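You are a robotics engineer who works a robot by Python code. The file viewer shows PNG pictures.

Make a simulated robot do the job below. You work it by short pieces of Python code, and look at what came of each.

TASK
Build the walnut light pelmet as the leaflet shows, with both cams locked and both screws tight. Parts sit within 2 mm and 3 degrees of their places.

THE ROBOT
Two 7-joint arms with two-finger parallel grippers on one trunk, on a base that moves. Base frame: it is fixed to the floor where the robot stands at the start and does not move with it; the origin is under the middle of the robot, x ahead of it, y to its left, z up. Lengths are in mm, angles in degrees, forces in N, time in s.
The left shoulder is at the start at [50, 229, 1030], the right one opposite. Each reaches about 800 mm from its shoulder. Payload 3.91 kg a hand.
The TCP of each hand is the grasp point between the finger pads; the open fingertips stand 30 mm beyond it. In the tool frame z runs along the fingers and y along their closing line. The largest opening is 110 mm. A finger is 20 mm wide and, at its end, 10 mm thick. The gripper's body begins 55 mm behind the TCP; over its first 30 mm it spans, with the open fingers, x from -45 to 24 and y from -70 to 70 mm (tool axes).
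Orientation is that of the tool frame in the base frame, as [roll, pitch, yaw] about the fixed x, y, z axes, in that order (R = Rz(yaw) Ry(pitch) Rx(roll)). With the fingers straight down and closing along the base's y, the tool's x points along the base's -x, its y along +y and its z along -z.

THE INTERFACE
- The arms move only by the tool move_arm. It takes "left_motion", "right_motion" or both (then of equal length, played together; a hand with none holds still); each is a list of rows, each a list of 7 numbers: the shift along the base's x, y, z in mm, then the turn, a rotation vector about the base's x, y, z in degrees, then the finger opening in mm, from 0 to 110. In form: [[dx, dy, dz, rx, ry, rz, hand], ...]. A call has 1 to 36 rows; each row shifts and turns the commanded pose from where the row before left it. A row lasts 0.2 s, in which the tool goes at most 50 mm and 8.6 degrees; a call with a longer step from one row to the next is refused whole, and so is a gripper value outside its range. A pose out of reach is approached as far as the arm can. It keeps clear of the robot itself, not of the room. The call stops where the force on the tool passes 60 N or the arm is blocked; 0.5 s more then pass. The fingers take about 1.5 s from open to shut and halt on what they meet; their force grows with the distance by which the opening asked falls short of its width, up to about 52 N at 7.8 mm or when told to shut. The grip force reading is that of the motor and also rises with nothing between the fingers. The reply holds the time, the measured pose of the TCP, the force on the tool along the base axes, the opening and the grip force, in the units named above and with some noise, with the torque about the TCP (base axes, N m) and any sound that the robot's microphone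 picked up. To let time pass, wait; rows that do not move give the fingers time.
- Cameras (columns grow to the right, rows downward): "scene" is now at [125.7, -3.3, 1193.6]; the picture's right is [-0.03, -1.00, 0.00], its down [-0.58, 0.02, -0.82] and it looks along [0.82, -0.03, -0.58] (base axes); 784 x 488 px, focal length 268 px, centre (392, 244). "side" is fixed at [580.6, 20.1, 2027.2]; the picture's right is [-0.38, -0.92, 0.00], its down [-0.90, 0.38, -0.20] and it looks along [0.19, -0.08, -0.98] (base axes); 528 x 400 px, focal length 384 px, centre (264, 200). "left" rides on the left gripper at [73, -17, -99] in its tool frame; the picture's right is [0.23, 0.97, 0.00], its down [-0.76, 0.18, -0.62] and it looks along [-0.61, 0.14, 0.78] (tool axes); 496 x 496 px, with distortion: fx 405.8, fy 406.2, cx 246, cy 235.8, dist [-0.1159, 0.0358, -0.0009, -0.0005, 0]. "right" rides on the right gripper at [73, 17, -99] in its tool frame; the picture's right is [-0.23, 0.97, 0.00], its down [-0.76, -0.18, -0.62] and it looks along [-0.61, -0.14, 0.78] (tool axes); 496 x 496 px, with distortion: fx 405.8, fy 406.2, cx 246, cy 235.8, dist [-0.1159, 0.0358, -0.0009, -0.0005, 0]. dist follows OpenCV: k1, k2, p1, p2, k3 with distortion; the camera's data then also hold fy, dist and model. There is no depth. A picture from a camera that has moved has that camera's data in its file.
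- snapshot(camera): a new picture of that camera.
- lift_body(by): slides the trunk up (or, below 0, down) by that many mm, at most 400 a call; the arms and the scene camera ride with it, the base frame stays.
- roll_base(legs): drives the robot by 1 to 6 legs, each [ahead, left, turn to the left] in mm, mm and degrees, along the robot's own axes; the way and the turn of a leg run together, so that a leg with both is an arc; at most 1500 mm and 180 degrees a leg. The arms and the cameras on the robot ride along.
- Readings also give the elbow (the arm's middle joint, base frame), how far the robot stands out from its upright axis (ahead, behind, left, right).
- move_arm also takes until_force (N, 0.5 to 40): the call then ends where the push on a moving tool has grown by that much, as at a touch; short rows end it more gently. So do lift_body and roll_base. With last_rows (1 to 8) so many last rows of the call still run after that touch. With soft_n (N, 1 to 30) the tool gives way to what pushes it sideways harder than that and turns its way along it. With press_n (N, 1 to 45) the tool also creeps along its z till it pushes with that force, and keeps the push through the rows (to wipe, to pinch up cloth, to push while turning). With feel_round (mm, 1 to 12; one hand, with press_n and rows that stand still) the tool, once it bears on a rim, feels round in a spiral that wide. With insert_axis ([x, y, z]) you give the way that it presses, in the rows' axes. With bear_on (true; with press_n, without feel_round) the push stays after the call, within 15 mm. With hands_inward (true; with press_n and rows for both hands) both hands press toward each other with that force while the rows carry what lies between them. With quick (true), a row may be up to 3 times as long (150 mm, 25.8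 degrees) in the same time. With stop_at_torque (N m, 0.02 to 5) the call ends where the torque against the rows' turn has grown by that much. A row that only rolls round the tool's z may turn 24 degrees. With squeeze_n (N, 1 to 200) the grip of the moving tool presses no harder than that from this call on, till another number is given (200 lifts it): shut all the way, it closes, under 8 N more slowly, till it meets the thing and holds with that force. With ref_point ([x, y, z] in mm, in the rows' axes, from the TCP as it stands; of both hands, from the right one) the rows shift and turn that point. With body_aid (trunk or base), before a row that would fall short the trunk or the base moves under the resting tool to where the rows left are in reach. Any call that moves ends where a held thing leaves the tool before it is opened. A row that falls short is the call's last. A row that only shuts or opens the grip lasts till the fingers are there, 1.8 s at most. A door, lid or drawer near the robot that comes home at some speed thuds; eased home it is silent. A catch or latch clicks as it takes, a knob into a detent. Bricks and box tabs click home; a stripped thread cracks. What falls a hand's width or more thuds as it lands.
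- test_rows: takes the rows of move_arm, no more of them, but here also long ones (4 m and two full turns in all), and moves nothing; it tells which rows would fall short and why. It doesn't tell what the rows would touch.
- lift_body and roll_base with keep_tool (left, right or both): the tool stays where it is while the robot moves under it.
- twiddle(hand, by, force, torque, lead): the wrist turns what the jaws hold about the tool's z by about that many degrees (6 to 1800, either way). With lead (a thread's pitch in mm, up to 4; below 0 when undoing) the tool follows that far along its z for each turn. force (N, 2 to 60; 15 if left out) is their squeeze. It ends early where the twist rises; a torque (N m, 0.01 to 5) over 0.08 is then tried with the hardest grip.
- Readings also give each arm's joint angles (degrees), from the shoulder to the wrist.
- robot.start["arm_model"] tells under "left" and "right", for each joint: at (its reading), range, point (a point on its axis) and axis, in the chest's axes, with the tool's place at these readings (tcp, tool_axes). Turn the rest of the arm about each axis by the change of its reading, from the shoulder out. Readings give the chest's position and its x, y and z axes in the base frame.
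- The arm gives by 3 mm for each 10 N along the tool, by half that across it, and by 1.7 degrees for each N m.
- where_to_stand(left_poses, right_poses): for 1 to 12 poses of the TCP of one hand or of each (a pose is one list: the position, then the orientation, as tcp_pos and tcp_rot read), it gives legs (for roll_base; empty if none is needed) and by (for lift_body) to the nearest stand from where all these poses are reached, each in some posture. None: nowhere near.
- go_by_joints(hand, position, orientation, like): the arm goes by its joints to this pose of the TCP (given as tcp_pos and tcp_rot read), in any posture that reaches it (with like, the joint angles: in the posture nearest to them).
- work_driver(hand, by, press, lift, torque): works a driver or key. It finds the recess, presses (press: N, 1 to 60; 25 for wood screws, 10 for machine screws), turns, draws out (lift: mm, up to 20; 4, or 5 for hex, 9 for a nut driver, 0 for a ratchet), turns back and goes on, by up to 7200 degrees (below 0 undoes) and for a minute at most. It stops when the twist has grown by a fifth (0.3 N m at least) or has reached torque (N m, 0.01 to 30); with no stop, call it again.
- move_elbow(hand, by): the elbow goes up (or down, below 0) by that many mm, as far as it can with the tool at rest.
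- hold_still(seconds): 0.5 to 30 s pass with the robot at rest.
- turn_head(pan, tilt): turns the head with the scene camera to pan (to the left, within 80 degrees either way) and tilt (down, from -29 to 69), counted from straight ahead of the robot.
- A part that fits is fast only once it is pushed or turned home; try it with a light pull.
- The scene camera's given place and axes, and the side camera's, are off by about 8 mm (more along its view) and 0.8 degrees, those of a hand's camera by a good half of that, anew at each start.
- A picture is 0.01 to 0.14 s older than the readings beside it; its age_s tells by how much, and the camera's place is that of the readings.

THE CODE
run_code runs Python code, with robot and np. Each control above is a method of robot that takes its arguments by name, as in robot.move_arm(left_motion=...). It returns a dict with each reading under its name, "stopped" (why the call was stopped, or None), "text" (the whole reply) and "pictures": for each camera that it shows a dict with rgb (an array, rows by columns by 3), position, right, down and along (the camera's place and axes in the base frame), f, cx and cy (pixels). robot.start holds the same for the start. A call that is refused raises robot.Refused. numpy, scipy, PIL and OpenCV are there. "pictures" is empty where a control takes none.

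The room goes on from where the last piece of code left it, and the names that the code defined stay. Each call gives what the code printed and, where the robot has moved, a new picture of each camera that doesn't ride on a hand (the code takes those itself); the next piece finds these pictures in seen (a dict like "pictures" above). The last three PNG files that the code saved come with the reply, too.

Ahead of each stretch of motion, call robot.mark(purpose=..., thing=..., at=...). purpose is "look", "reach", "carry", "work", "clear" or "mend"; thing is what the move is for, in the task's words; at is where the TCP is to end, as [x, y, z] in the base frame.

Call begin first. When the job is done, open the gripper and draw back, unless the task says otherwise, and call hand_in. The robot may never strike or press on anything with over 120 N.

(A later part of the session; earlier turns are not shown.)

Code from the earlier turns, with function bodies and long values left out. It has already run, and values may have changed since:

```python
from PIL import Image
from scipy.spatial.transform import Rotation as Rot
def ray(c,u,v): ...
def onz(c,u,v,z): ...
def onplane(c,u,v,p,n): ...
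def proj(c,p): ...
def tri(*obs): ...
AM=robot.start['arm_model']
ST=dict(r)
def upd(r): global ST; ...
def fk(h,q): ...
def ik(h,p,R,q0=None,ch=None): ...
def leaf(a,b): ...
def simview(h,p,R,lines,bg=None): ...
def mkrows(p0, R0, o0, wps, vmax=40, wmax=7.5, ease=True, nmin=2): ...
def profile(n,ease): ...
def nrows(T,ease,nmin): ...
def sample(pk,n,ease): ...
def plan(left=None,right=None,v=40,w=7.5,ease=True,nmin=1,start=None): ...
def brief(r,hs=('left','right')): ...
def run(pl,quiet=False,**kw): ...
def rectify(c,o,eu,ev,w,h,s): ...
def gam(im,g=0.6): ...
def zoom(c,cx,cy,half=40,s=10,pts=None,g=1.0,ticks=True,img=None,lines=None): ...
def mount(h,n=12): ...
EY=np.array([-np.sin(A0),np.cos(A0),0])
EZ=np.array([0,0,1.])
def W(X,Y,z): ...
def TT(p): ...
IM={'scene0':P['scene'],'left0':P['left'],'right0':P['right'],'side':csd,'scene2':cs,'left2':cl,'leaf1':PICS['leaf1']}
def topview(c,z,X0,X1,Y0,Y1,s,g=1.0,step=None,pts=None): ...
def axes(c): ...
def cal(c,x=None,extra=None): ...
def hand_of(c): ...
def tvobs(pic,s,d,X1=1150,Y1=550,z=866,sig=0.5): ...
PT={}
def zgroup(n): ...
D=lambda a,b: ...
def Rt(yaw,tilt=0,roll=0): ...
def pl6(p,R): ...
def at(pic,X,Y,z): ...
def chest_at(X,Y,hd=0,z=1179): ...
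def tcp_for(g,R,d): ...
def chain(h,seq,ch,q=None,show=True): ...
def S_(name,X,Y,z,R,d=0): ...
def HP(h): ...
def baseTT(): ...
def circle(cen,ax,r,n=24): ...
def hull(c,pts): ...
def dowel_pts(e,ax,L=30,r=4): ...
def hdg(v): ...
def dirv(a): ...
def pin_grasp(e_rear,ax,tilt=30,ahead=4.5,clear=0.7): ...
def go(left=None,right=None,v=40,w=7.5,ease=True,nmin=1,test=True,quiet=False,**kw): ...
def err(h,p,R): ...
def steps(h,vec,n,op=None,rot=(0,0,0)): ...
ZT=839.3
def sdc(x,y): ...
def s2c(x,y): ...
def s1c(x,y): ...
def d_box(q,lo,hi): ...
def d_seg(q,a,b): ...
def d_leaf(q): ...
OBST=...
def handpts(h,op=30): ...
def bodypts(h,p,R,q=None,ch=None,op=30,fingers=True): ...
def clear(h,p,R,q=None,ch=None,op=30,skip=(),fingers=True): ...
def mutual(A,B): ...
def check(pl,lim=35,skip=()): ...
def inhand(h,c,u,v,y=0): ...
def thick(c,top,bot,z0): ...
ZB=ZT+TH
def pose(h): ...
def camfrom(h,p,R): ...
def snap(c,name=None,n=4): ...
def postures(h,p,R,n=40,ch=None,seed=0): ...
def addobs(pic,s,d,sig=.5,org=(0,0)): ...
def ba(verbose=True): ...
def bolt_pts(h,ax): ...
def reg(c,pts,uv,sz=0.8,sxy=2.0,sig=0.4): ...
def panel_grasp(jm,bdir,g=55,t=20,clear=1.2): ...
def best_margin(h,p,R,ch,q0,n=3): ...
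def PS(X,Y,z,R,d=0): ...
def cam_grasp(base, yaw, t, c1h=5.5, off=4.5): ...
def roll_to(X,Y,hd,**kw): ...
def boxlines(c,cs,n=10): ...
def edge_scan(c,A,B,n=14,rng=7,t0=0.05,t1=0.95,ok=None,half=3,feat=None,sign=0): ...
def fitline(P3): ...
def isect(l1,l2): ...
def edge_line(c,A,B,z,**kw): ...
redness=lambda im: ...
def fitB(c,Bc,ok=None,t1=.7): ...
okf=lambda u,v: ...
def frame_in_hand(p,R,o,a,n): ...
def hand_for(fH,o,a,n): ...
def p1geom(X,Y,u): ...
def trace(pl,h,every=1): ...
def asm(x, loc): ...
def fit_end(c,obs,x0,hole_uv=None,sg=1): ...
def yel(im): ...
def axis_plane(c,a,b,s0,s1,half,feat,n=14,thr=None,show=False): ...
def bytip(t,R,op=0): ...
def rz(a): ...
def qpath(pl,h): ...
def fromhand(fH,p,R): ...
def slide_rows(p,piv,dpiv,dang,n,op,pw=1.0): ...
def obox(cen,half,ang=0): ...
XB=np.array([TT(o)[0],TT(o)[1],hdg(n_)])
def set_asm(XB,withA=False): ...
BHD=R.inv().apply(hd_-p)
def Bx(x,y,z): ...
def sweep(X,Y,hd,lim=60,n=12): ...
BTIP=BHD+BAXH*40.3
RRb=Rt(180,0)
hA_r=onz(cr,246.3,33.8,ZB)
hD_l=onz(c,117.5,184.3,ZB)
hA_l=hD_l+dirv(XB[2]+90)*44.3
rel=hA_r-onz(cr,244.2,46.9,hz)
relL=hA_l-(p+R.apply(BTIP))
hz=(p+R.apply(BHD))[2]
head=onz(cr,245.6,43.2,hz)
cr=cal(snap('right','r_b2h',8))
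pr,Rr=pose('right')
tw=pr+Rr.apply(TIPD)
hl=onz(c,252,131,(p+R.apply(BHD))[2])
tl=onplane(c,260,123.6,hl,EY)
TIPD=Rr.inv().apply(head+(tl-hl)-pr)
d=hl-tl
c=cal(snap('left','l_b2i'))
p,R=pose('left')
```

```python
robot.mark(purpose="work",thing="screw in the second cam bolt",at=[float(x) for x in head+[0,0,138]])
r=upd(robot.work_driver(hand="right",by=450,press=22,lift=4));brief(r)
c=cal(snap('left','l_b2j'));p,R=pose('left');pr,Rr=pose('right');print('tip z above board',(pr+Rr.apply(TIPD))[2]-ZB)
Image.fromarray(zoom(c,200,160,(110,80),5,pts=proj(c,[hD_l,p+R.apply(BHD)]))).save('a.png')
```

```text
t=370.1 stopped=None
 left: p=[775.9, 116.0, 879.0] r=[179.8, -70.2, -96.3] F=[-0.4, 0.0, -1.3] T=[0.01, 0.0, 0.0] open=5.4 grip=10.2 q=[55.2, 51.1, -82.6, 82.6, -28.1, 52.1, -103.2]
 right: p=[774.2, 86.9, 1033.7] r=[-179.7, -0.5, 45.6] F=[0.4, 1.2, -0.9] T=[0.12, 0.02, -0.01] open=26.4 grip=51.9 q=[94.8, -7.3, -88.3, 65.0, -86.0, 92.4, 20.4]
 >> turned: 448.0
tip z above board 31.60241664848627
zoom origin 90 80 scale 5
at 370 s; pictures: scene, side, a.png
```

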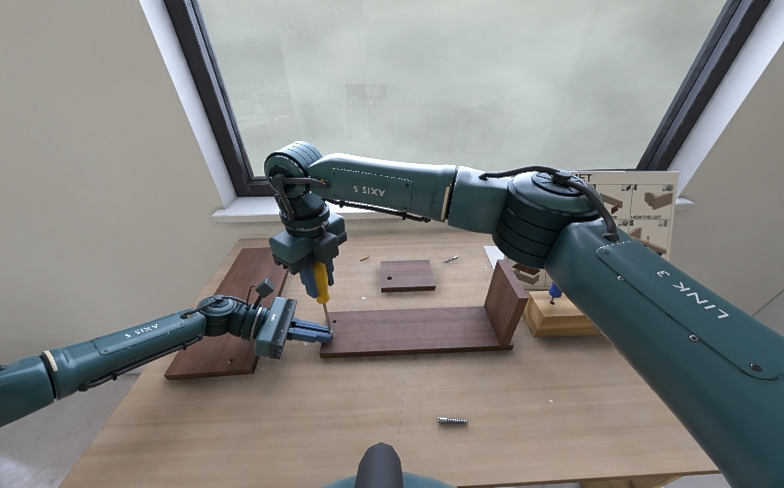

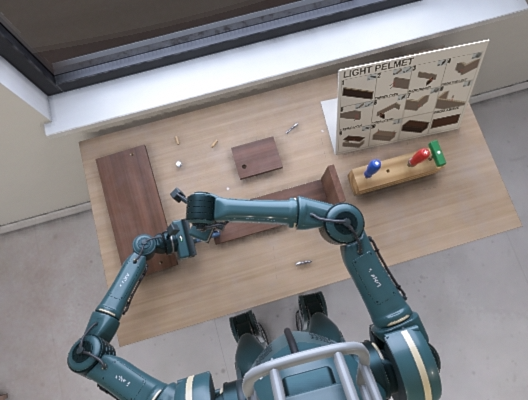

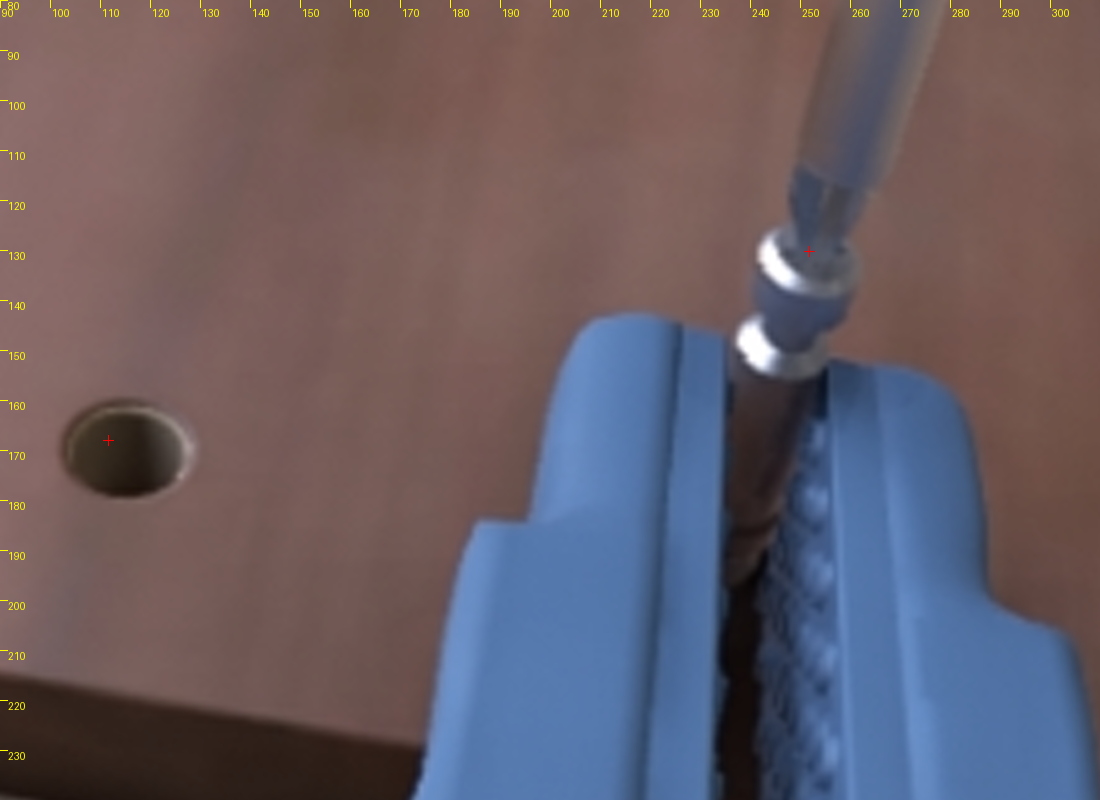

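```python
robot.mark(purpose="work",thing="hold the front board down",at=[float(x) for x in p+W(14,0,-4)])
r=run({'left_motion':[[0,0,0,0,0,0,30],[0,0,0,0,0,0,50]]+steps('left',W(14,-4,0),2,70)},squeeze_n=200,quiet=True)
r=run({'left_motion':steps('left',[0,0,0],5,70)},press_n=20,insert_axis=[0,0,-1],bear_on=True)
p,R=pose('left');print('corner z',(p+R.apply([-10,0,30]))[2]-ZB,{k:round(v) for k,v in clear('left',p,R,np.array(ST['left_joint angles']),op=70).items() if v<40})
pr,Rr=pose('right');print(TT(Rr.apply(EZ)))
robot.mark(purpose="work",thing="screw in the second cam bolt",at=[float(x) for x in head+[0,0,134]])
r=upd(robot.work_driver(hand="right",by=1000,press=25,lift=4));brief(r)
c=cal(snap('left','l_b2k'));p,R=pose('left');pr,Rr=pose('right');print('tip z above board',(pr+Rr.apply(TIPD))[2]-ZB)
Image.fromarray(zoom(c,248,170,(150,100),4,pts=proj(c,[hD_l,hA_l,hA_l+[0,0,27]]))).save('a.png')
```

```text
t=373.5 stopped=None
 left: p=[792.0, 108.1, 877.2] r=[-179.7, -71.7, -96.7] F=[0.4, -0.4, 20.0] T=[-0.49, 0.32, 0.01] open=70.3 grip=0.1 q=[55.0, 47.6, -81.2, 77.2, -27.1, 54.7, -104.2]
 >> left joints allow a turn about the tool's z of: [80.0, -310.0]
corner z 1.1546989648752515 {'table': 12, 'front': 1, 'top': 10}
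[ 0.  0. -1.]
t=419.1 stopped=None
 left: p=[791.8, 107.8, 877.2] r=[-179.8, -71.7, -96.7] F=[0.2, 0.3, 19.1] T=[-0.47, 0.3, 0.0] open=70.3 grip=0.1 q=[54.9, 47.6, -81.0, 77.3, -27.2, 54.7, -104.1]
 right: p=[773.3, 85.4, 1035.4] r=[-180.0, -0.5, 66.0] F=[1.0, -0.9, -1.3] T=[0.03, 0.01, 0.0] open=26.4 grip=52.1 q=[95.5, -7.5, -88.7, 64.6, -85.2, 92.4, -0.1]
 >> turned: 460.0
tip z above board 33.363568916441864
zoom origin 98 70 scale 4
at 419 s; pictures: scene, side, a.png
```

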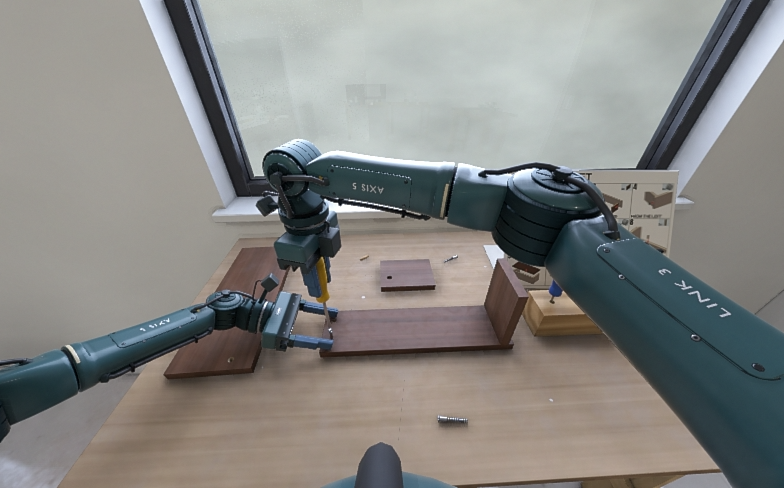

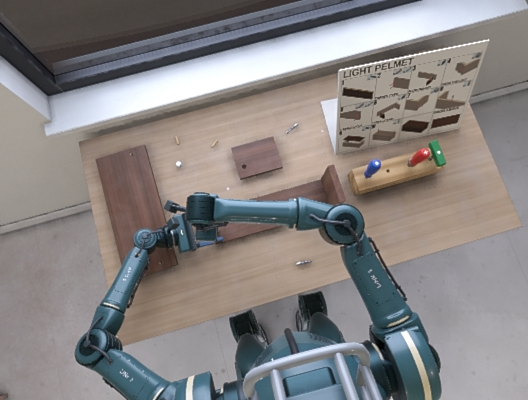

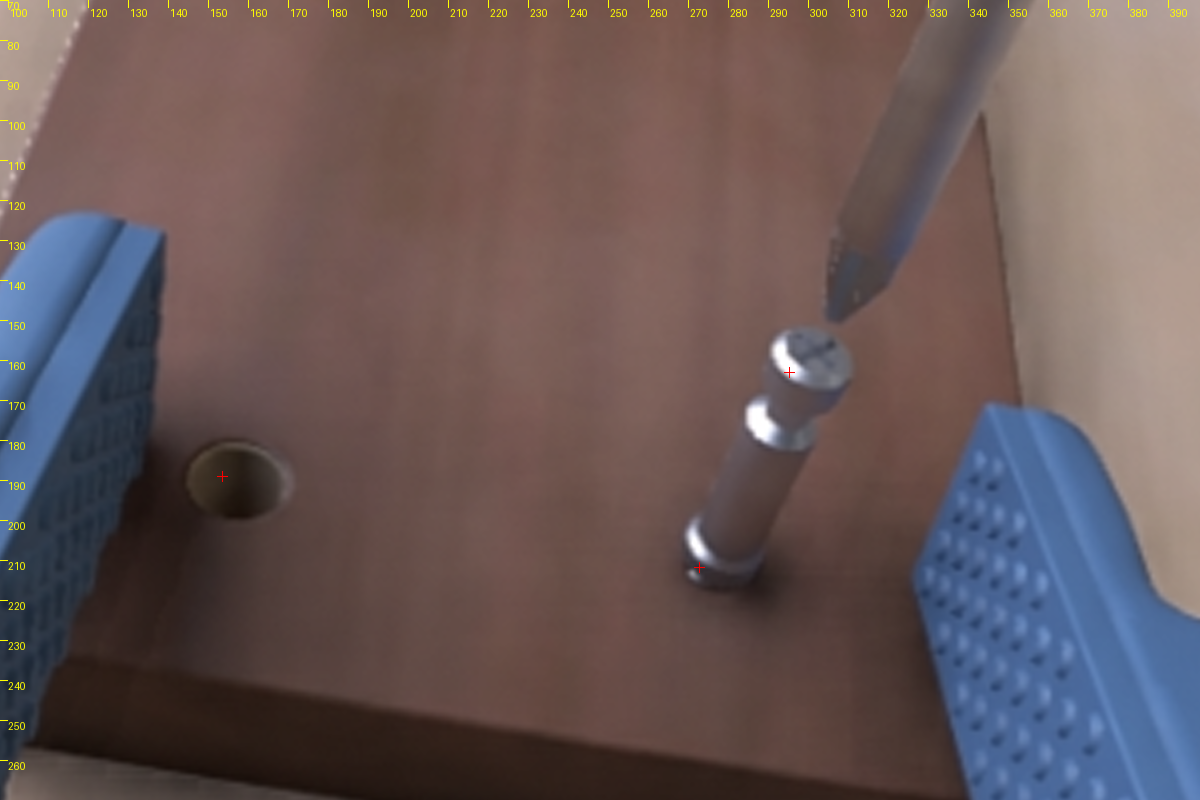

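```python
r=upd(robot.work_driver(hand="right",by=600,press=25,lift=4));brief(r)
c=cal(snap('left','l_b2l'));p,R=pose('left');pr,Rr=pose('right');print('tip z above board',(pr+Rr.apply(TIPD))[2]-ZB)
Image.fromarray(zoom(c,240,180,(110,60),5,pts=proj(c,[hD_l,hA_l,hA_l+[0,0,27]]))).save('a.png')
```

```text
t=433.7 stopped=the twist has grown
 left: p=[792.0, 108.1, 877.1] r=[-179.8, -71.9, -96.7] F=[-0.1, 0.6, 20.0] T=[-0.45, 0.3, 0.0] open=70.3 grip=0.1 q=[54.9, 47.5, -80.9, 77.0, -27.1, 55.0, -104.2]
 right: p=[773.0, 86.6, 1027.8] r=[-179.8, -0.5, -69.9] F=[-0.4, 0.0, -0.1] T=[-0.01, 0.11, 0.02] open=26.4 grip=52.1 q=[97.0, -8.0, -92.2, 64.5, -82.9, 90.3, 135.8]
 >> turned: 225.0 | stopped: the twist has grown
tip z above board 25.632848604293713
zoom origin 130 120 scale 5
at 434 s; pictures: scene, side, a.png
```

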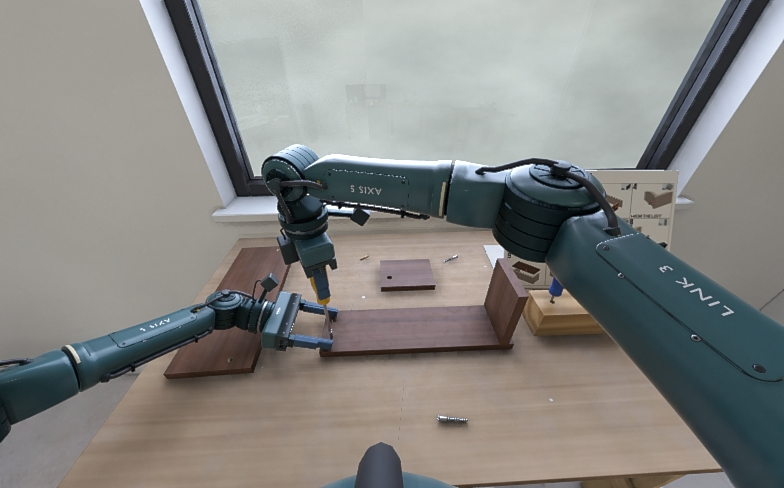

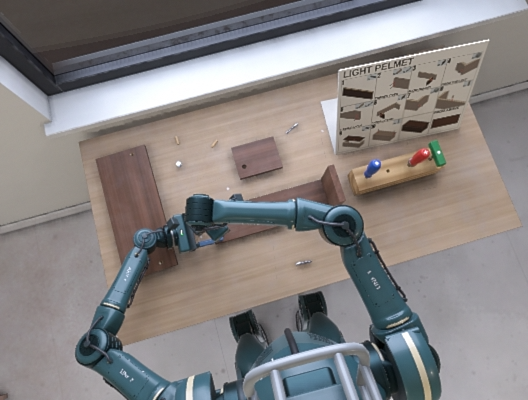

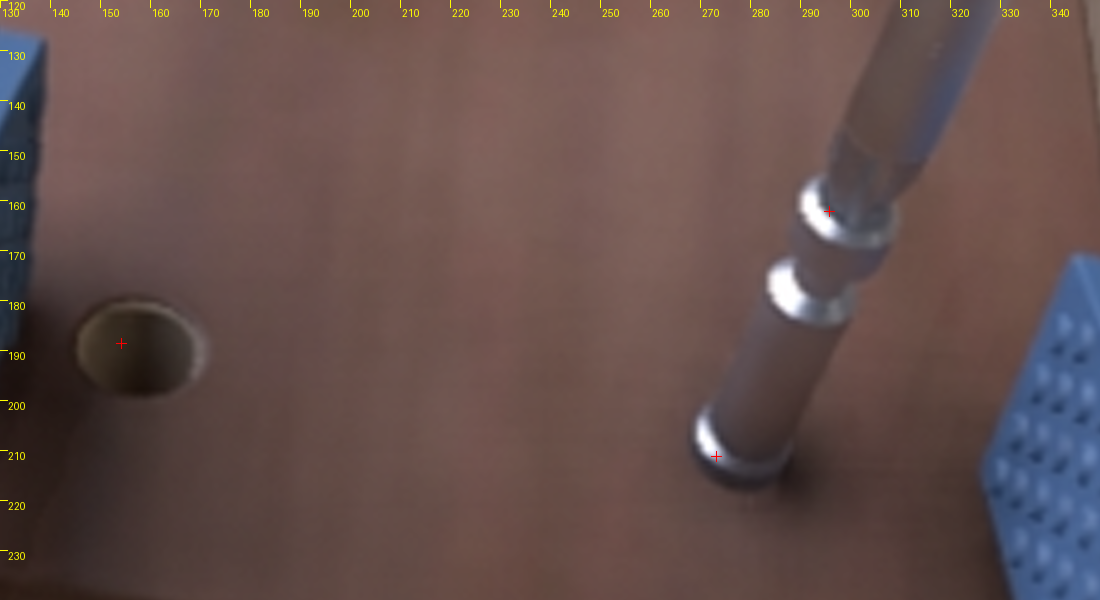

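```python
for k,v in IM.items():
    if v.get('kind')=='scene': print(k,np.round(TT(np.array(v['position']))),round(hdg(np.array(v['along'])),1))
print(robot.start.get('stands out'),ST['stands out'],ST['trunk travel left (down, up)'])
cs=cal(IM['s_P2']);cs=cal(snap('scene'));sd=cal(snap('side'))
u_,v_=proj(cs,W(1030,170,ZT));Image.fromarray(zoom(cs,u_,v_,(40,22),14)).save('a.png')
u_,v_=proj(sd,W(1030,170,ZT));Image.fromarray(zoom(sd,u_,v_,(40,25),14)).save('b.png')
c=cal(snap('right'));Image.fromarray(zoom(c,248,248,248,2)).save('c.png')
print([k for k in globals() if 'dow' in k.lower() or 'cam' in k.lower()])
```

```text
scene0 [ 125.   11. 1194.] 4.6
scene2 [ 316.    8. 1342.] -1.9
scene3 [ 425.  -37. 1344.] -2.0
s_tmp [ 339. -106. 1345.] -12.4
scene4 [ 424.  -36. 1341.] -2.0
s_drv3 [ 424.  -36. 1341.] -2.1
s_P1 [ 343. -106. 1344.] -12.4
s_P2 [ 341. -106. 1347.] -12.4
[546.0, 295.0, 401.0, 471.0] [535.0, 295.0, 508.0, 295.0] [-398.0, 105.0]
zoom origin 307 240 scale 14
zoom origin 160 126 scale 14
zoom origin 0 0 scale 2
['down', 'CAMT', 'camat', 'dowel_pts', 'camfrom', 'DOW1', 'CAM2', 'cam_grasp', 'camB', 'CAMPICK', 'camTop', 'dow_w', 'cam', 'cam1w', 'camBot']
at 434 s; pictures: a.png, b.png, c.png
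```

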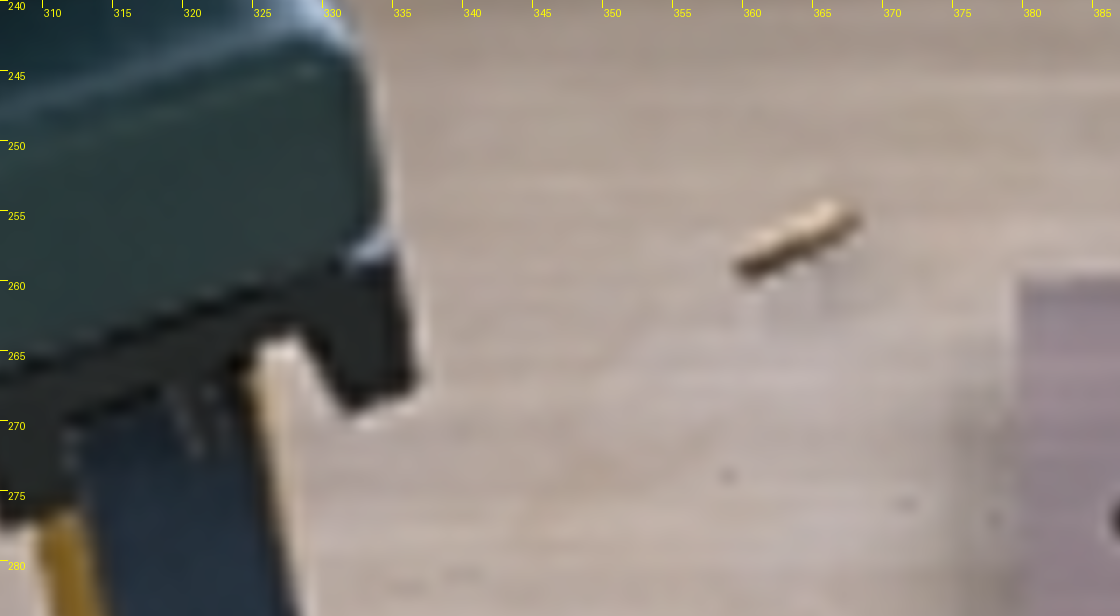

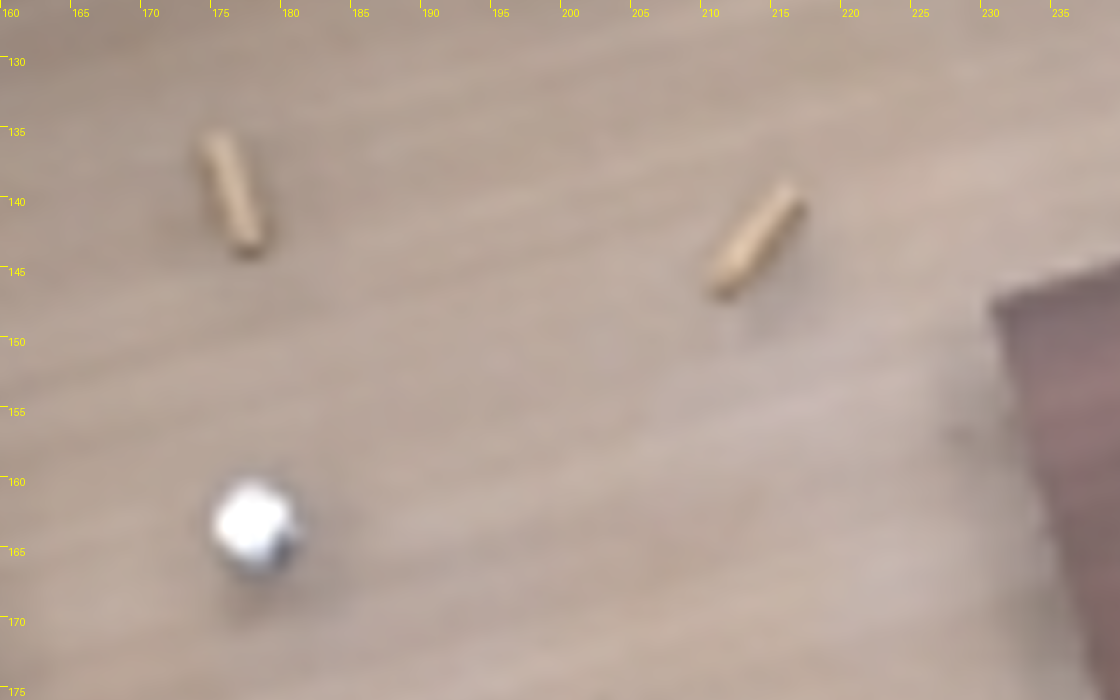

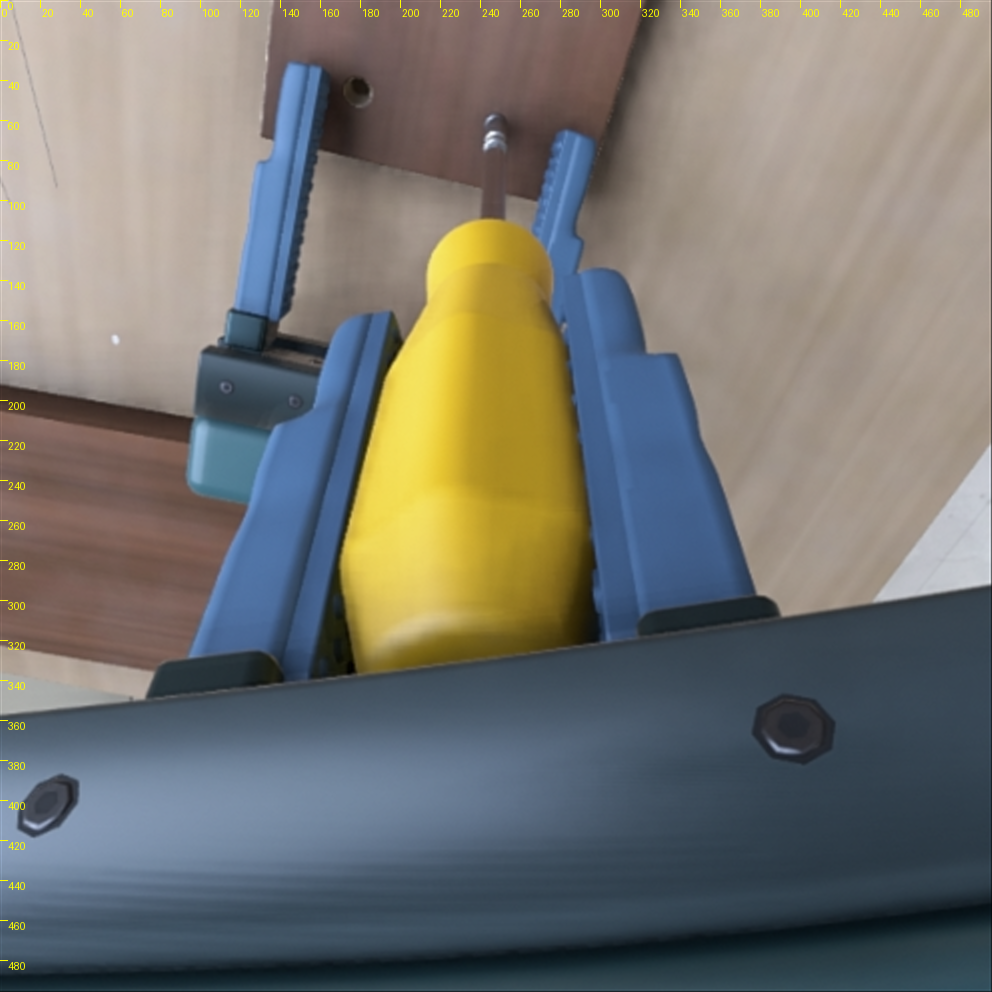

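```python
names=[k for k,v in IM.items() if v.get('kind') in('left','right')]
th=[np.array(Image.fromarray(IM[k]['rgb']).resize((165,165))) for k in names]
rows=[];Wd=9
for i in range(0,len(th),Wd):
    rr=th[i:i+Wd];rr+= [np.zeros_like(th[0])]*(Wd-len(rr));rows.append(np.hstack(rr))
Image.fromarray(np.vstack(rows)).save('a.png');print([(i//Wd,i%Wd,k) for i,k in enumerate(names)])
```

```text
[(0, 0, 'left0'), (0, 1, 'right0'), (0, 2, 'left2'), (0, 3, 'leaf1'), (0, 4, 'r_dow3a'), (0, 5, 'left3'), (0, 6, 'r_dow3b'), (0, 7, 'r_dow3c'), (0, 8, 'r_dow3d'), (1, 0, 'r_hole1'), (1, 1, 'r_hole2'), (1, 2, 'l_tmp'), (1, 3, 'r_tmp'), (1, 4, 'r_dow_in'), (1, 5, 'r_dow_home'), (1, 6, 'r_drv1'), (1, 7, 'l_b1a'), (1, 8, 'l_b1b'), (2, 0, 'l_b1c'), (2, 1, 'l_b1d'), (2, 2, 'r_drv1b'), (2, 3, 'l_bh1'), (2, 4, 'l_bh2'), (2, 5, 'l_bh3'), (2, 6, 'l_bh4'), (2, 7, 'r_drv2'), (2, 8, 'r_drv3'), (3, 0, 'r_bolt1'), (3, 1, 'l_bolt1'), (3, 2, 'r_bolt2'), (3, 3, 'l_bolt2'), (3, 4, 'r_bolt3'), (3, 5, 'l_bolt3'), (3, 6, 'l_bolt4'), (3, 7, 'r_bolt4'), (3, 8, 'r_cam2a'), (4, 0, 'r_cam2b'), (4, 1, 'r_cam2c'), (4, 2, 'r_cam2d'), (4, 3, 'l_pass1'), (4, 4, 'l_B1'), (4, 5, 'l_B2'), (4, 6, 'l_B3'), (4, 7, 'l_B4'), (4, 8, 'l_B5'), (5, 0, 'l_B6'), (5, 1, 'l_B7'), (5, 2, 'l_B8'), (5, 3, 'r_camh1'), (5, 4, 'r_camh2'), (5, 5, 'r_camh3'), (5, 6, 'r_camh4'), (5, 7, 'r_camh5'), (5, 8, 'drv2'), (6, 0, 'drv3'), (6, 1, 'lockB1'), (6, 2, 'lockB2'), (6, 3, 'lockB3'), (6, 4, 'l_b2a'), (6, 5, 'l_b2b'), (6, 6, 'l_b2c'), (6, 7, 'l_b2d'), (6, 8, 'l_b2e'), (7, 0, 'r_b2e'), (7, 1, 'l_b2f'), (7, 2, 'r_b2f'), (7, 3, 'l_b2g'), (7, 4, 'r_b2g'), (7, 5, 'l_b2h'), (7, 6, 'r_b2h'), (7, 7, 'l_b2i'), (7, 8, 'l_b2j'), (8, 0, 'l_b2k'), (8, 1, 'l_b2l')]
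at 434 s; pictures: a.png
```

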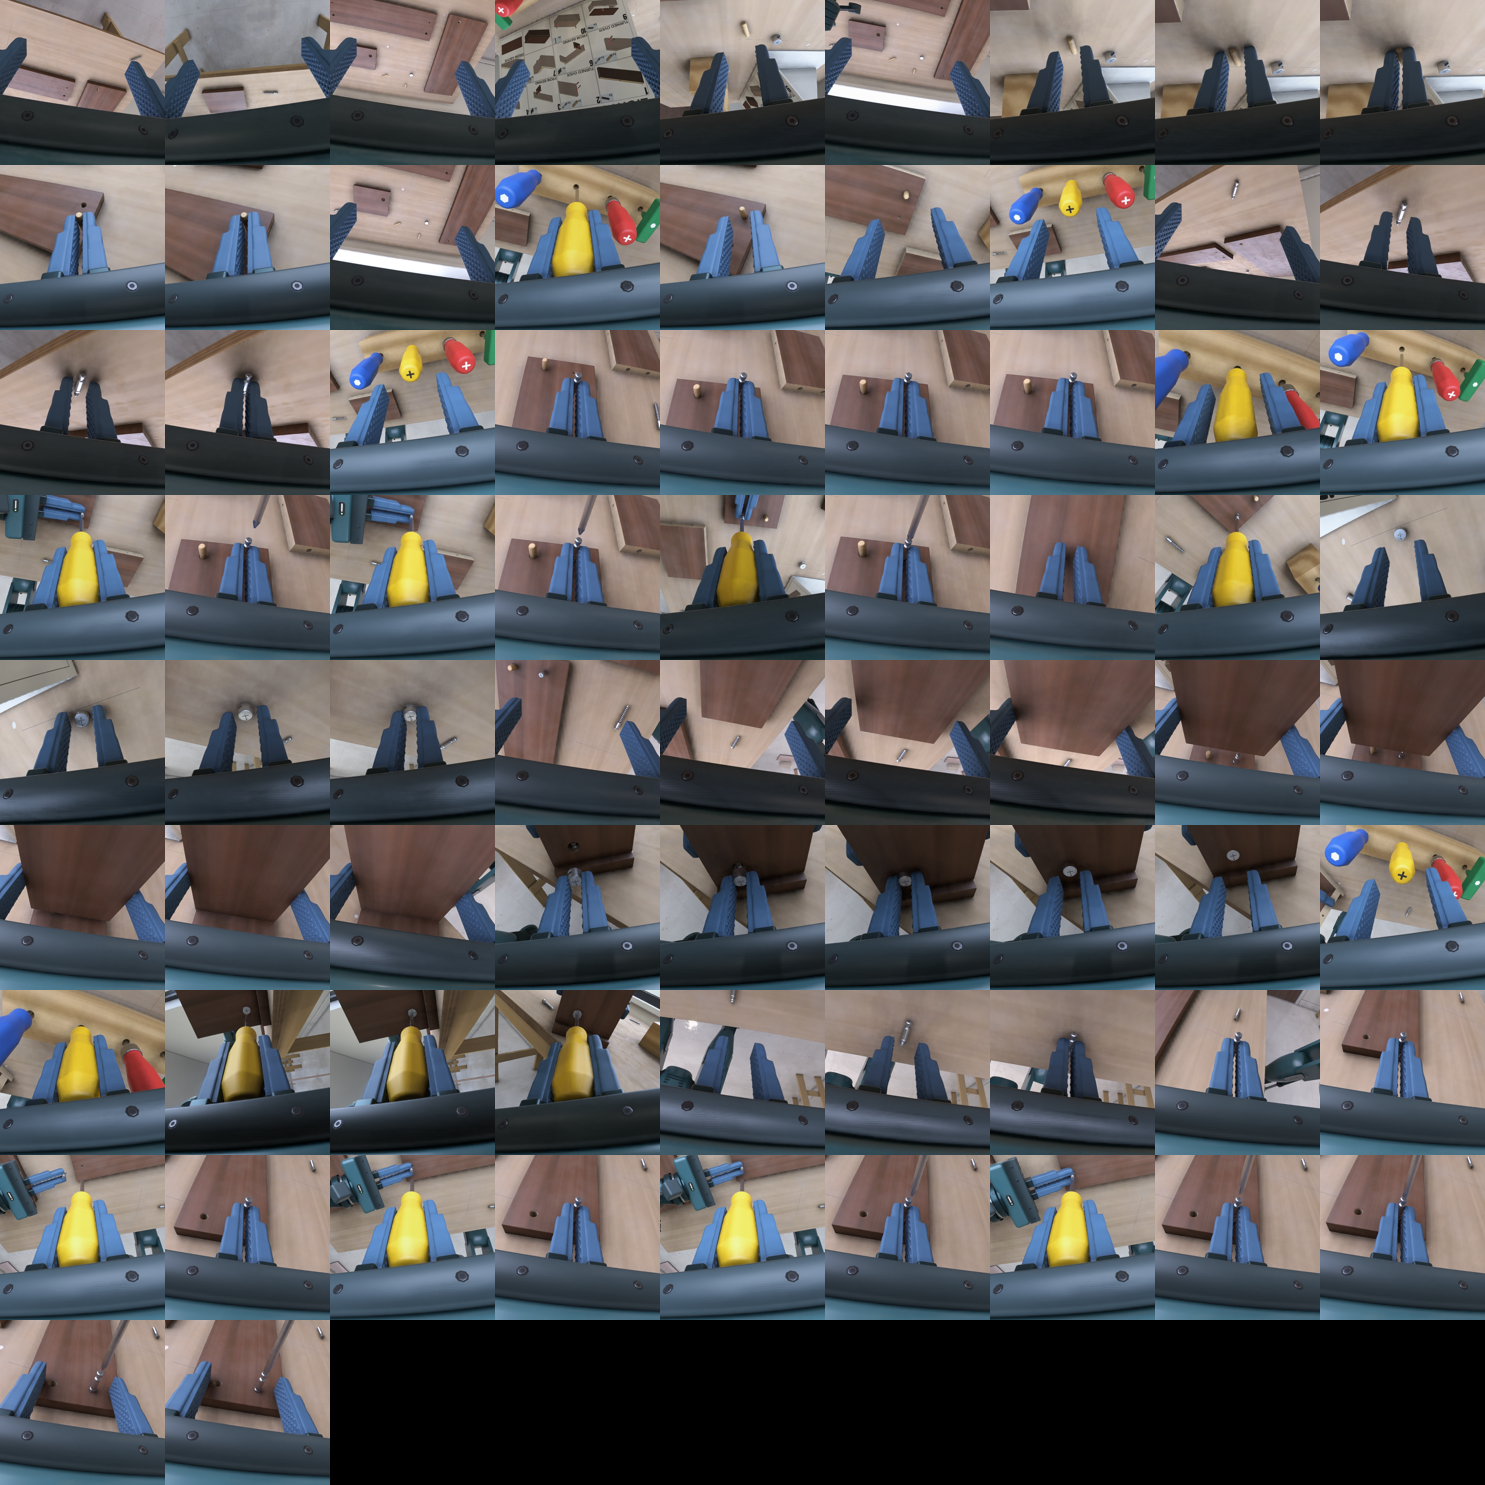

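```python
def line_plane(c,a,b):
    o,d1=ray(c,*a);_,d2=ray(c,*b);n=np.cross(d1,d2);n/=np.linalg.norm(n);return TT(o),TT(n)
for k,a,b in (('lockB1',(378,152),(496,129)),('lockB1',(375,190),(496,170)),('lockB3',(0,96),(120,87)),('lockB3',(0,109),(120,95))):
    cc=cal(IM[k]);print(k,line_plane(cc,a,b),[np.round(TT(onz(cc,*a,z))).tolist() for z in (600,400,200)],[np.round(TT(onz(cc,*b,z))).tolist() for z in (600,400,200)])
(bx,by),bh_=baseTT()
ln=[proj(sd,circle(W(bx,by,z),EZ,r_,48)) for z,r_ in ((830,130),(830,170))]
Image.fromarray(zoom(sd,280,335,(110,64),6,lines=ln,g=.7)).save('a.png')
cc=cal(IM['l_b2d']);ln=[proj(cc,circle(W(bx,by,z),EZ,r_,48)) for z,r_ in ((830,170),)]
Image.fromarray(zoom(cal(IM['r_camh1']),248,248,248,2,g=.6)).save('b.png')
```

```text
lockB1 (array([ 415.5, -428.5,  863.5]), array([-1. ,  0.3, -0. ])) [[755.0, 819.0, 600.0], [1013.0, 1766.0, 400.0], [1271.0, 2712.0, 200.0]] [[561.0, 94.0, 600.0], [672.0, 490.0, 400.0], [782.0, 886.0, 200.0]]
lockB1 (array([ 415.5, -428.5,  863.5]), array([-1. ,  0.2,  0. ])) [[670.0, 986.0, 600.0], [863.0, 2060.0, 400.0], [1056.0, 3134.0, 200.0]] [[513.0, 119.0, 600.0], [588.0, 534.0, 400.0], [662.0, 949.0, 200.0]]
lockB3 (array([ 370.4, -341. ,  948.5]), array([ 0. , -0.5, -0.9])) [[605.0, 334.0, 600.0], [740.0, 721.0, 400.0], [874.0, 1108.0, 200.0]] [[849.0, 357.0, 600.0], [1124.0, 757.0, 400.0], [1398.0, 1157.0, 200.0]]
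lockB3 (array([ 370.4, -341. ,  948.5]), array([ 0.1, -0.5, -0.9])) [[590.0, 291.0, 600.0], [716.0, 653.0, 400.0], [842.0, 1016.0, 200.0]] [[829.0, 322.0, 600.0], [1092.0, 703.0, 400.0], [1355.0, 1083.0, 200.0]]
zoom origin 170 271 scale 6
zoom origin 0 0 scale 2
at 434 s; pictures: a.png, b.png
```

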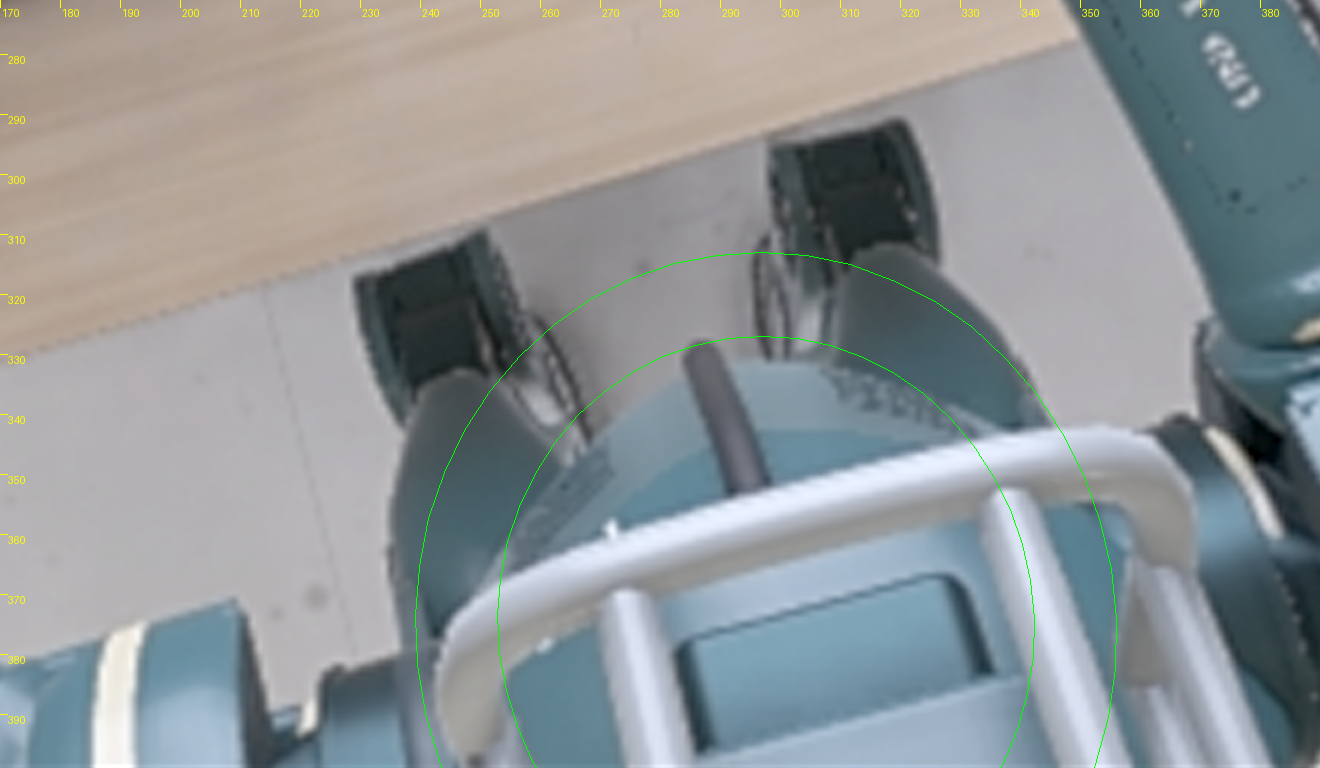

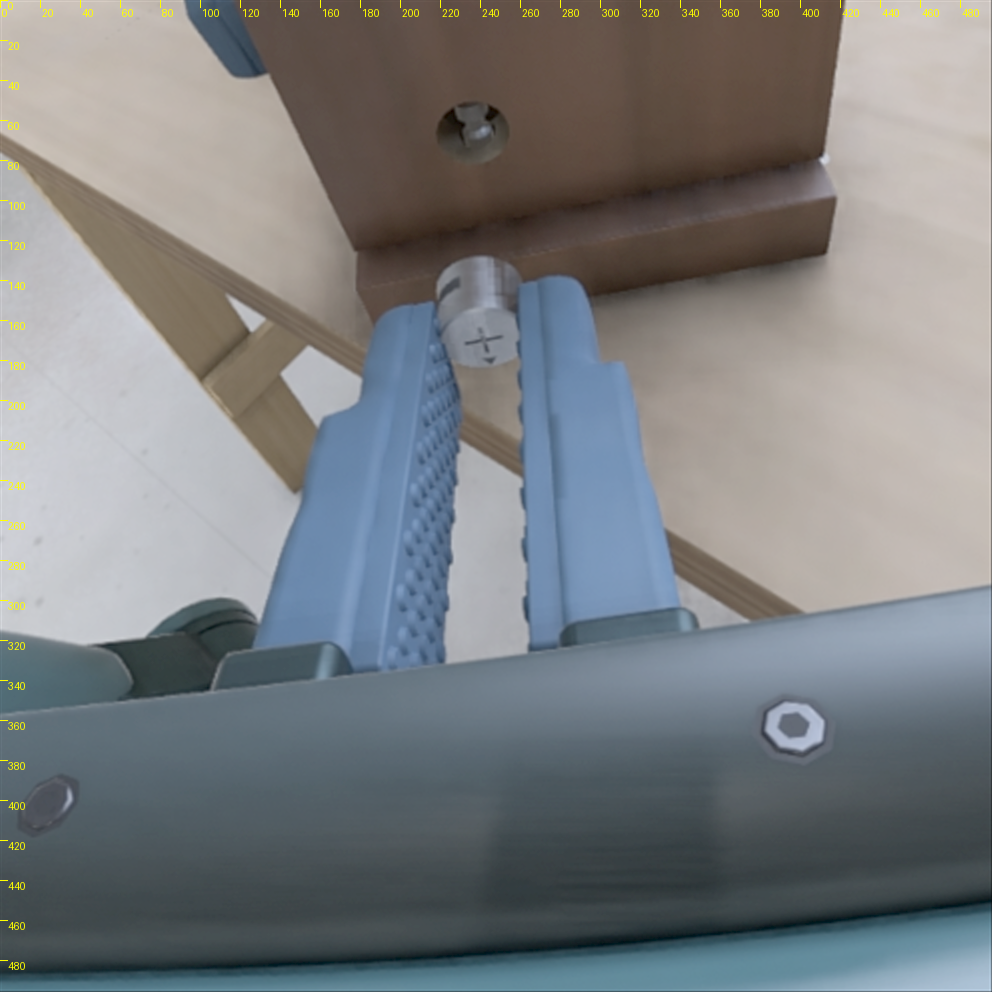

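```python
d2a=onz(sd,211.6,147.0,ZT+4);d2b=onz(sd,216.7,139.4,ZT+4);print('dow2 side',TT(d2a),TT(d2b),hdg(d2a-d2b))
d2a_=onz(cs,359.8,258.8,ZT+4);d2b_=onz(cs,368,255,ZT+4);print('dow2 scene',TT(d2a_),TT(d2b_),hdg(d2a_-d2b_))
cam1p=onz(sd,178.2,163.4,ZT+10);print('cam1',TT(cam1p))
m2=(d2a+d2b+d2a_+d2b_)/4;ax2=dirv(hdg(d2a-d2b))
jmA=(np.array(PT['aFL'])+np.array(PT['aBL']))/2;print(TT(np.array(PT['aFL'])),TT(np.array(PT['aBL'])))
poses={'dowfar':pin_grasp(m2-ax2*15,ax2,22),'downear':pin_grasp(m2+ax2*15,-ax2,30),'panel':panel_grasp(jmA,dirv(90)),'cam':cam_grasp(np.r_[cam1p[:2],ZT],-160,20),
 'insD':(hD_l+W(0,27,20),Rt(95,-68)),'insA':(W(779,205,960),Rt(90,-70)),'insC':(hA_l+W(0,40,29),Rt(90,-70))}
for st in ((315,20,-45,1179),(315,20,-45,1130),(315,40,-55,1179),(315,60,-55,1140),(315,60,-65,1179)):
    ch=chest_at(*st);print(st)
    for k,(p_,R_) in poses.items():
        best=None
        for q0 in ([70,30,-70,50,-90,80,0.],[60,60,-80,80,-30,60,-100.],[70,30,-70,40,-90,80,120.],[70,30,-70,40,-90,80,-140.]):
            e,m,q=best_margin('left',p_,R_,ch,np.array(q0))
            if best is None or (e<.5,m)>(best[0]<.5,best[1]): best=(e,m,q)
        print('  ',k,round(best[0],1),round(best[1]),np.round(best[2]).astype(int).tolist())
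```

```text
dow2 side [1033.2  129.8  843.3] [1054.1  107.5  843.3] 133.06846554706917
dow2 scene [1036.3  131.7  843.3] [1053.6  107.8  843.3] 125.97337673106445
cam1 [1005.9  245.9  849.3]
[903.   69.7 857.2] [1009.9   70.7  857.2]
(315, 20, -45, 1179)
   dowfar 0.1 13 [80, 42, -122, 15, -65, 92, -30]
   downear 0.0 6 [68, 90, -94, 84, -79, 34, 166]
   panel 0.0 26 [83, 56, -103, 76, -97, 89, -23]
   cam 0.0 25 [67, 75, -88, 40, -69, 90, 27]
   insD 0.0 33 [-5, 106, -80, 99, -131, -69, 8]
   insA 0.0 25 [6, 120, -89, 109, -139, -73, 13]
   insC 0.0 25 [9, 107, -96, 102, -139, -72, 6]
(315, 20, -45, 1130)
   dowfar 0.0 20 [90, 48, -123, 28, -70, 95, -25]
   downear 0.0 16 [5, 47, 31, 87, -128, 87, 156]
   panel 0.0 25 [96, 57, -115, 79, -91, 90, -23]
   cam 0.0 22 [89, 79, -109, 45, -66, 93, 29]
   insD 0.0 28 [57, 119, -115, 105, 17, 56, -144]
   insA 0.0 18 [33, 129, -97, 113, 24, 67, -148]
   insC 0.0 25 [7, 116, -94, 108, -139, -73, 8]
(315, 40, -55, 1179)
   dowfar 0.0 25 [80, 64, -109, 38, -78, 90, -20]
   downear 0.0 25 [12, 105, -60, 88, -45, 17, 147]
   panel 0.0 25 [76, 71, -95, 83, -100, 90, -21]
   cam 0.0 31 [54, 90, -86, 49, -58, 84, 26]
   insD 0.0 32 [22, 107, -115, 100, -128, -74, 4]
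   insA 0.0 25 [21, 122, -112, 109, -139, -77, 9]
   insC 0.0 32 [5, 105, -109, 102, -128, -83, -6]
(315, 60, -55, 1140)
   dowfar 0.0 22 [92, 64, -121, 41, -74, 93, -17]
   downear 0.0 14 [-10, 44, 46, 92, -127, 86, 158]
   panel 0.0 25 [96, 68, -114, 83, -92, 90, -19]
   cam 0.0 26 [48, 93, -72, 55, -63, 89, 33]
   insD 0.0 28 [32, 117, -115, 108, -136, -65, 11]
   insA 0.0 19 [5, 128, -101, 116, -133, -81, 6]
   insC 0.0 31 [-8, 112, -97, 110, -126, -84, -7]
(315, 60, -65, 1179)
   dowfar 0.0 25 [68, 80, -94, 47, -81, 90, -17]
   downear 0.0 34 [10, 113, -77, 91, 26, 14, 87]
   panel 0.0 27 [64, 84, -85, 89, -99, 88, -19]
   cam 0.0 40 [32, 101, -90, 52, -33, 75, 18]
   insD 0.0 25 [9, 102, -122, 99, -115, -90, -6]
   insA 0.0 23 [10, 117, -124, 108, -128, -92, -5]
   insC 0.0 19 [3, 99, -123, 100, -119, -96, -15]
at 434 s; pictures: none, as the robot has not moved
```

```python
c1=cal(IM['scene4']);c2=cal(IM['s_P2']);c3=cal(IM['scene0'])
a=zoom(sd,50,128,(25,20),10);b=zoom(c2,100,228,(25,20),10);d_=zoom(cs,215,215,(25,20),10)
Image.fromarray(np.hstack([a,b,d_])).save('a.png')
```

```text
zoom origin 25 108 scale 10
zoom origin 75 208 scale 10
zoom origin 190 195 scale 10
at 434 s; pictures: a.png
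```

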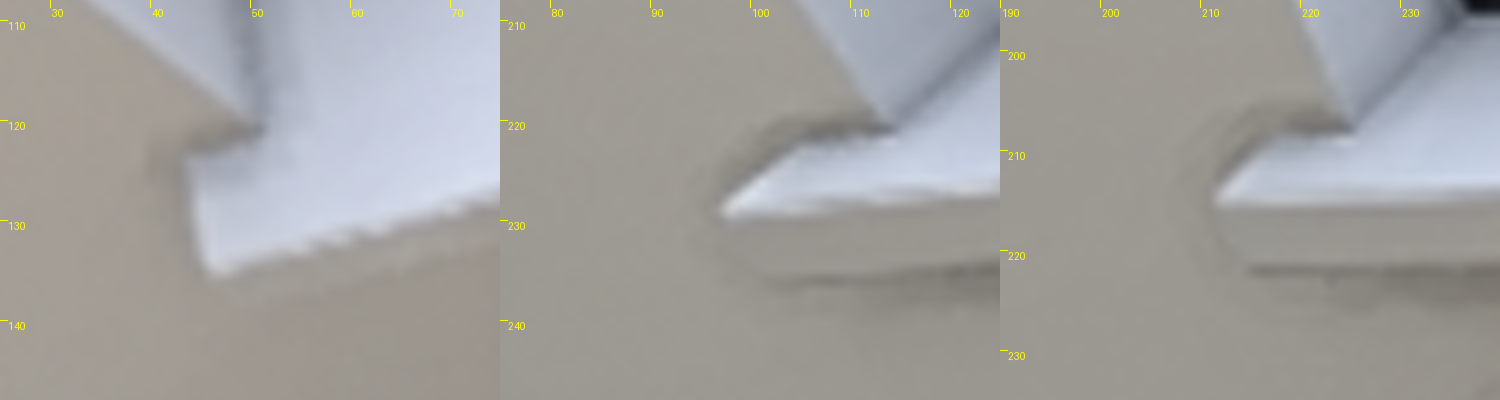

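```python
sp,res=tri((sd,45.3,135.6),(c2,96.8,229.4),(cs,211.2,215.6));print(TT(sp),res)
sw,res=tri((sd,51.3,120.8),(c2,114.5,220.8),(cs,225.5,208));print(TT(sw),res)
sx,sz=TT(sp)[0],TT(sp)[2]
OBST['sill']=obox([sx+150,0,sz-15],[150,800,15]);OBST['wall']=obox([TT(sw)[0]+150,0,400],[150,2000,sz-400])
def simchain(h,q,ch,ps,n=10,op=24,lim=25):
    q=np.array(q,float);lo,hi=np.array(AM[h]['range']).T
    for (n0,(p0,R0)),(n1,(p1,R1)) in zip(ps[:-1],ps[1:]):
        E=0;M=99;q6=99;C={}
        for s_ in np.linspace(0,1,n+1)[1:]:
            p_=p0+(p1-p0)*s_;R_=Rot.from_rotvec((R1*R0.inv()).as_rotvec()*s_)*R0;q,e=ik(h,p_,R_,q,ch);E=max(E,e);M=min(M,np.minimum(q-lo,hi-q).min());q6=min(q6,abs(q[5]))
        print(n1,'err',round(E,1),'margin',round(M),'minq6',round(q6),np.round(q).astype(int).tolist(),'elbow',np.round(TT(ch[1]@fk(h,q)[2][3]+ch[0])).astype(int).tolist(),{k:round(v) for k,v in clear(h,p1,R1,q,ch,op=op).items() if v<lim})
    return q
for st in ((315,35,-48,1150),(315,35,-50,1179)):
    ch=chest_at(*st);up=lambda k,z=60:(k+'^',(poses[k][0]+[0,0,z],poses[k][1]))
    e,m,q=best_margin('left',*up('dowfar')[1],ch,np.array([80,50,-110,35,-75,90,-20.]))
    print(st);simchain('left',q,ch,[up('dowfar'),('dowfar',poses['dowfar']),up('dowfar'),('insD',poses['insD']),('press',(hD_l+[0,0,50],Rt(95,0))),('panel',poses['panel']),up('panel',100),('insA',poses['insA']),up('cam'),('cam',poses['cam']),up('cam'),('insC',poses['insC'])])
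```

```text
[1171.7  602.4  927.5] [0.8, 1.7, 1.1]
[1212.4  575.8  930.9] [0.7, 0.4, 0.3]
(315, 35, -48, 1150)
dowfar err 0.0 margin 18 minq6 92 [88, 51, -123, 31, -69, 92, -23] elbow [829, 153, 1131] {'table': 1, 'sill': -3}
dowfar^ err 0.0 margin 17 minq6 93 [98, 55, -124, 37, -73, 98, -21] elbow [828, 170, 1164] {}
insD err 0.0 margin 0 minq6 63 [115, 147, -126, 105, -45, 66, -96] elbow [506, 438, 1031] {'table': 17, 'front': -1, 'top': 19}
press err 0.0 margin 2 minq6 53 [80, 115, -95, 131, -96, 77, -21] elbow [659, 428, 1168] {'front': 20}
panel err 0.0 margin 16 minq6 79 [81, 61, -95, 79, -100, 95, -22] elbow [824, 202, 1122] {'table': 1}
panel^ err 0.0 margin 7 minq6 96 [91, 63, -91, 82, -97, 108, -24] elbow [823, 211, 1152] {}
insA err 0.0 margin 0 minq6 63 [103, 147, -114, 113, -34, 70, -95] elbow [494, 454, 1087] {}
cam^ err 0.0 margin 3 minq6 47 [52, 84, -53, 51, -81, 104, 35] elbow [777, 323, 1130] {}
cam err 0.0 margin 12 minq6 96 [46, 81, -55, 48, -78, 96, 32] elbow [780, 314, 1113] {'table': 6}
cam^ err 0.0 margin 11 minq6 96 [52, 84, -52, 51, -81, 104, 35] elbow [777, 323, 1130] {}
insC err 0.0 margin 0 minq6 46 [104, 147, -127, 107, -34, 68, -108] elbow [493, 452, 1077] {'table': 24, 'front': 9, 'top': 20}
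(315, 35, -50, 1179)
dowfar err 0.0 margin 21 minq6 89 [83, 53, -121, 30, -68, 89, -23] elbow [831, 147, 1145] {'table': 1, 'sill': -3}
dowfar^ err 0.0 margin 20 minq6 90 [94, 58, -123, 38, -72, 95, -20] elbow [832, 170, 1181] {}
insD err 0.0 margin 0 minq6 58 [114, 147, -131, 100, -41, 64, -104] elbow [517, 433, 1065] {'table': 17, 'front': -1, 'top': 19}
press err 0.0 margin 2 minq6 44 [72, 116, -96, 130, -99, 68, -20] elbow [669, 416, 1214] {'front': 20}
panel err 0.0 margin 17 minq6 71 [76, 63, -93, 79, -101, 92, -22] elbow [826, 198, 1139] {'table': 1}
panel^ err 0.0 margin 10 minq6 93 [86, 66, -89, 84, -99, 105, -23] elbow [826, 212, 1169] {}
insA err 0.0 margin 0 minq6 58 [99, 147, -119, 110, -30, 68, -103] elbow [505, 450, 1130] {}
cam^ err 0.0 margin 3 minq6 41 [38, 87, -47, 51, -75, 98, 33] elbow [779, 318, 1161] {}
cam err 0.0 margin 18 minq6 91 [34, 81, -50, 46, -74, 91, 30] elbow [785, 305, 1136] {'table': 6}
cam^ err 0.0 margin 17 minq6 92 [38, 87, -47, 51, -75, 98, 33] elbow [779, 318, 1161] {}
insC err 0.0 margin 0 minq6 40 [104, 147, -132, 103, -32, 67, -114] elbow [506, 445, 1105] {'table': 24, 'front': 9, 'top': 20}
at 434 s; pictures: none, as the robot has not moved
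```

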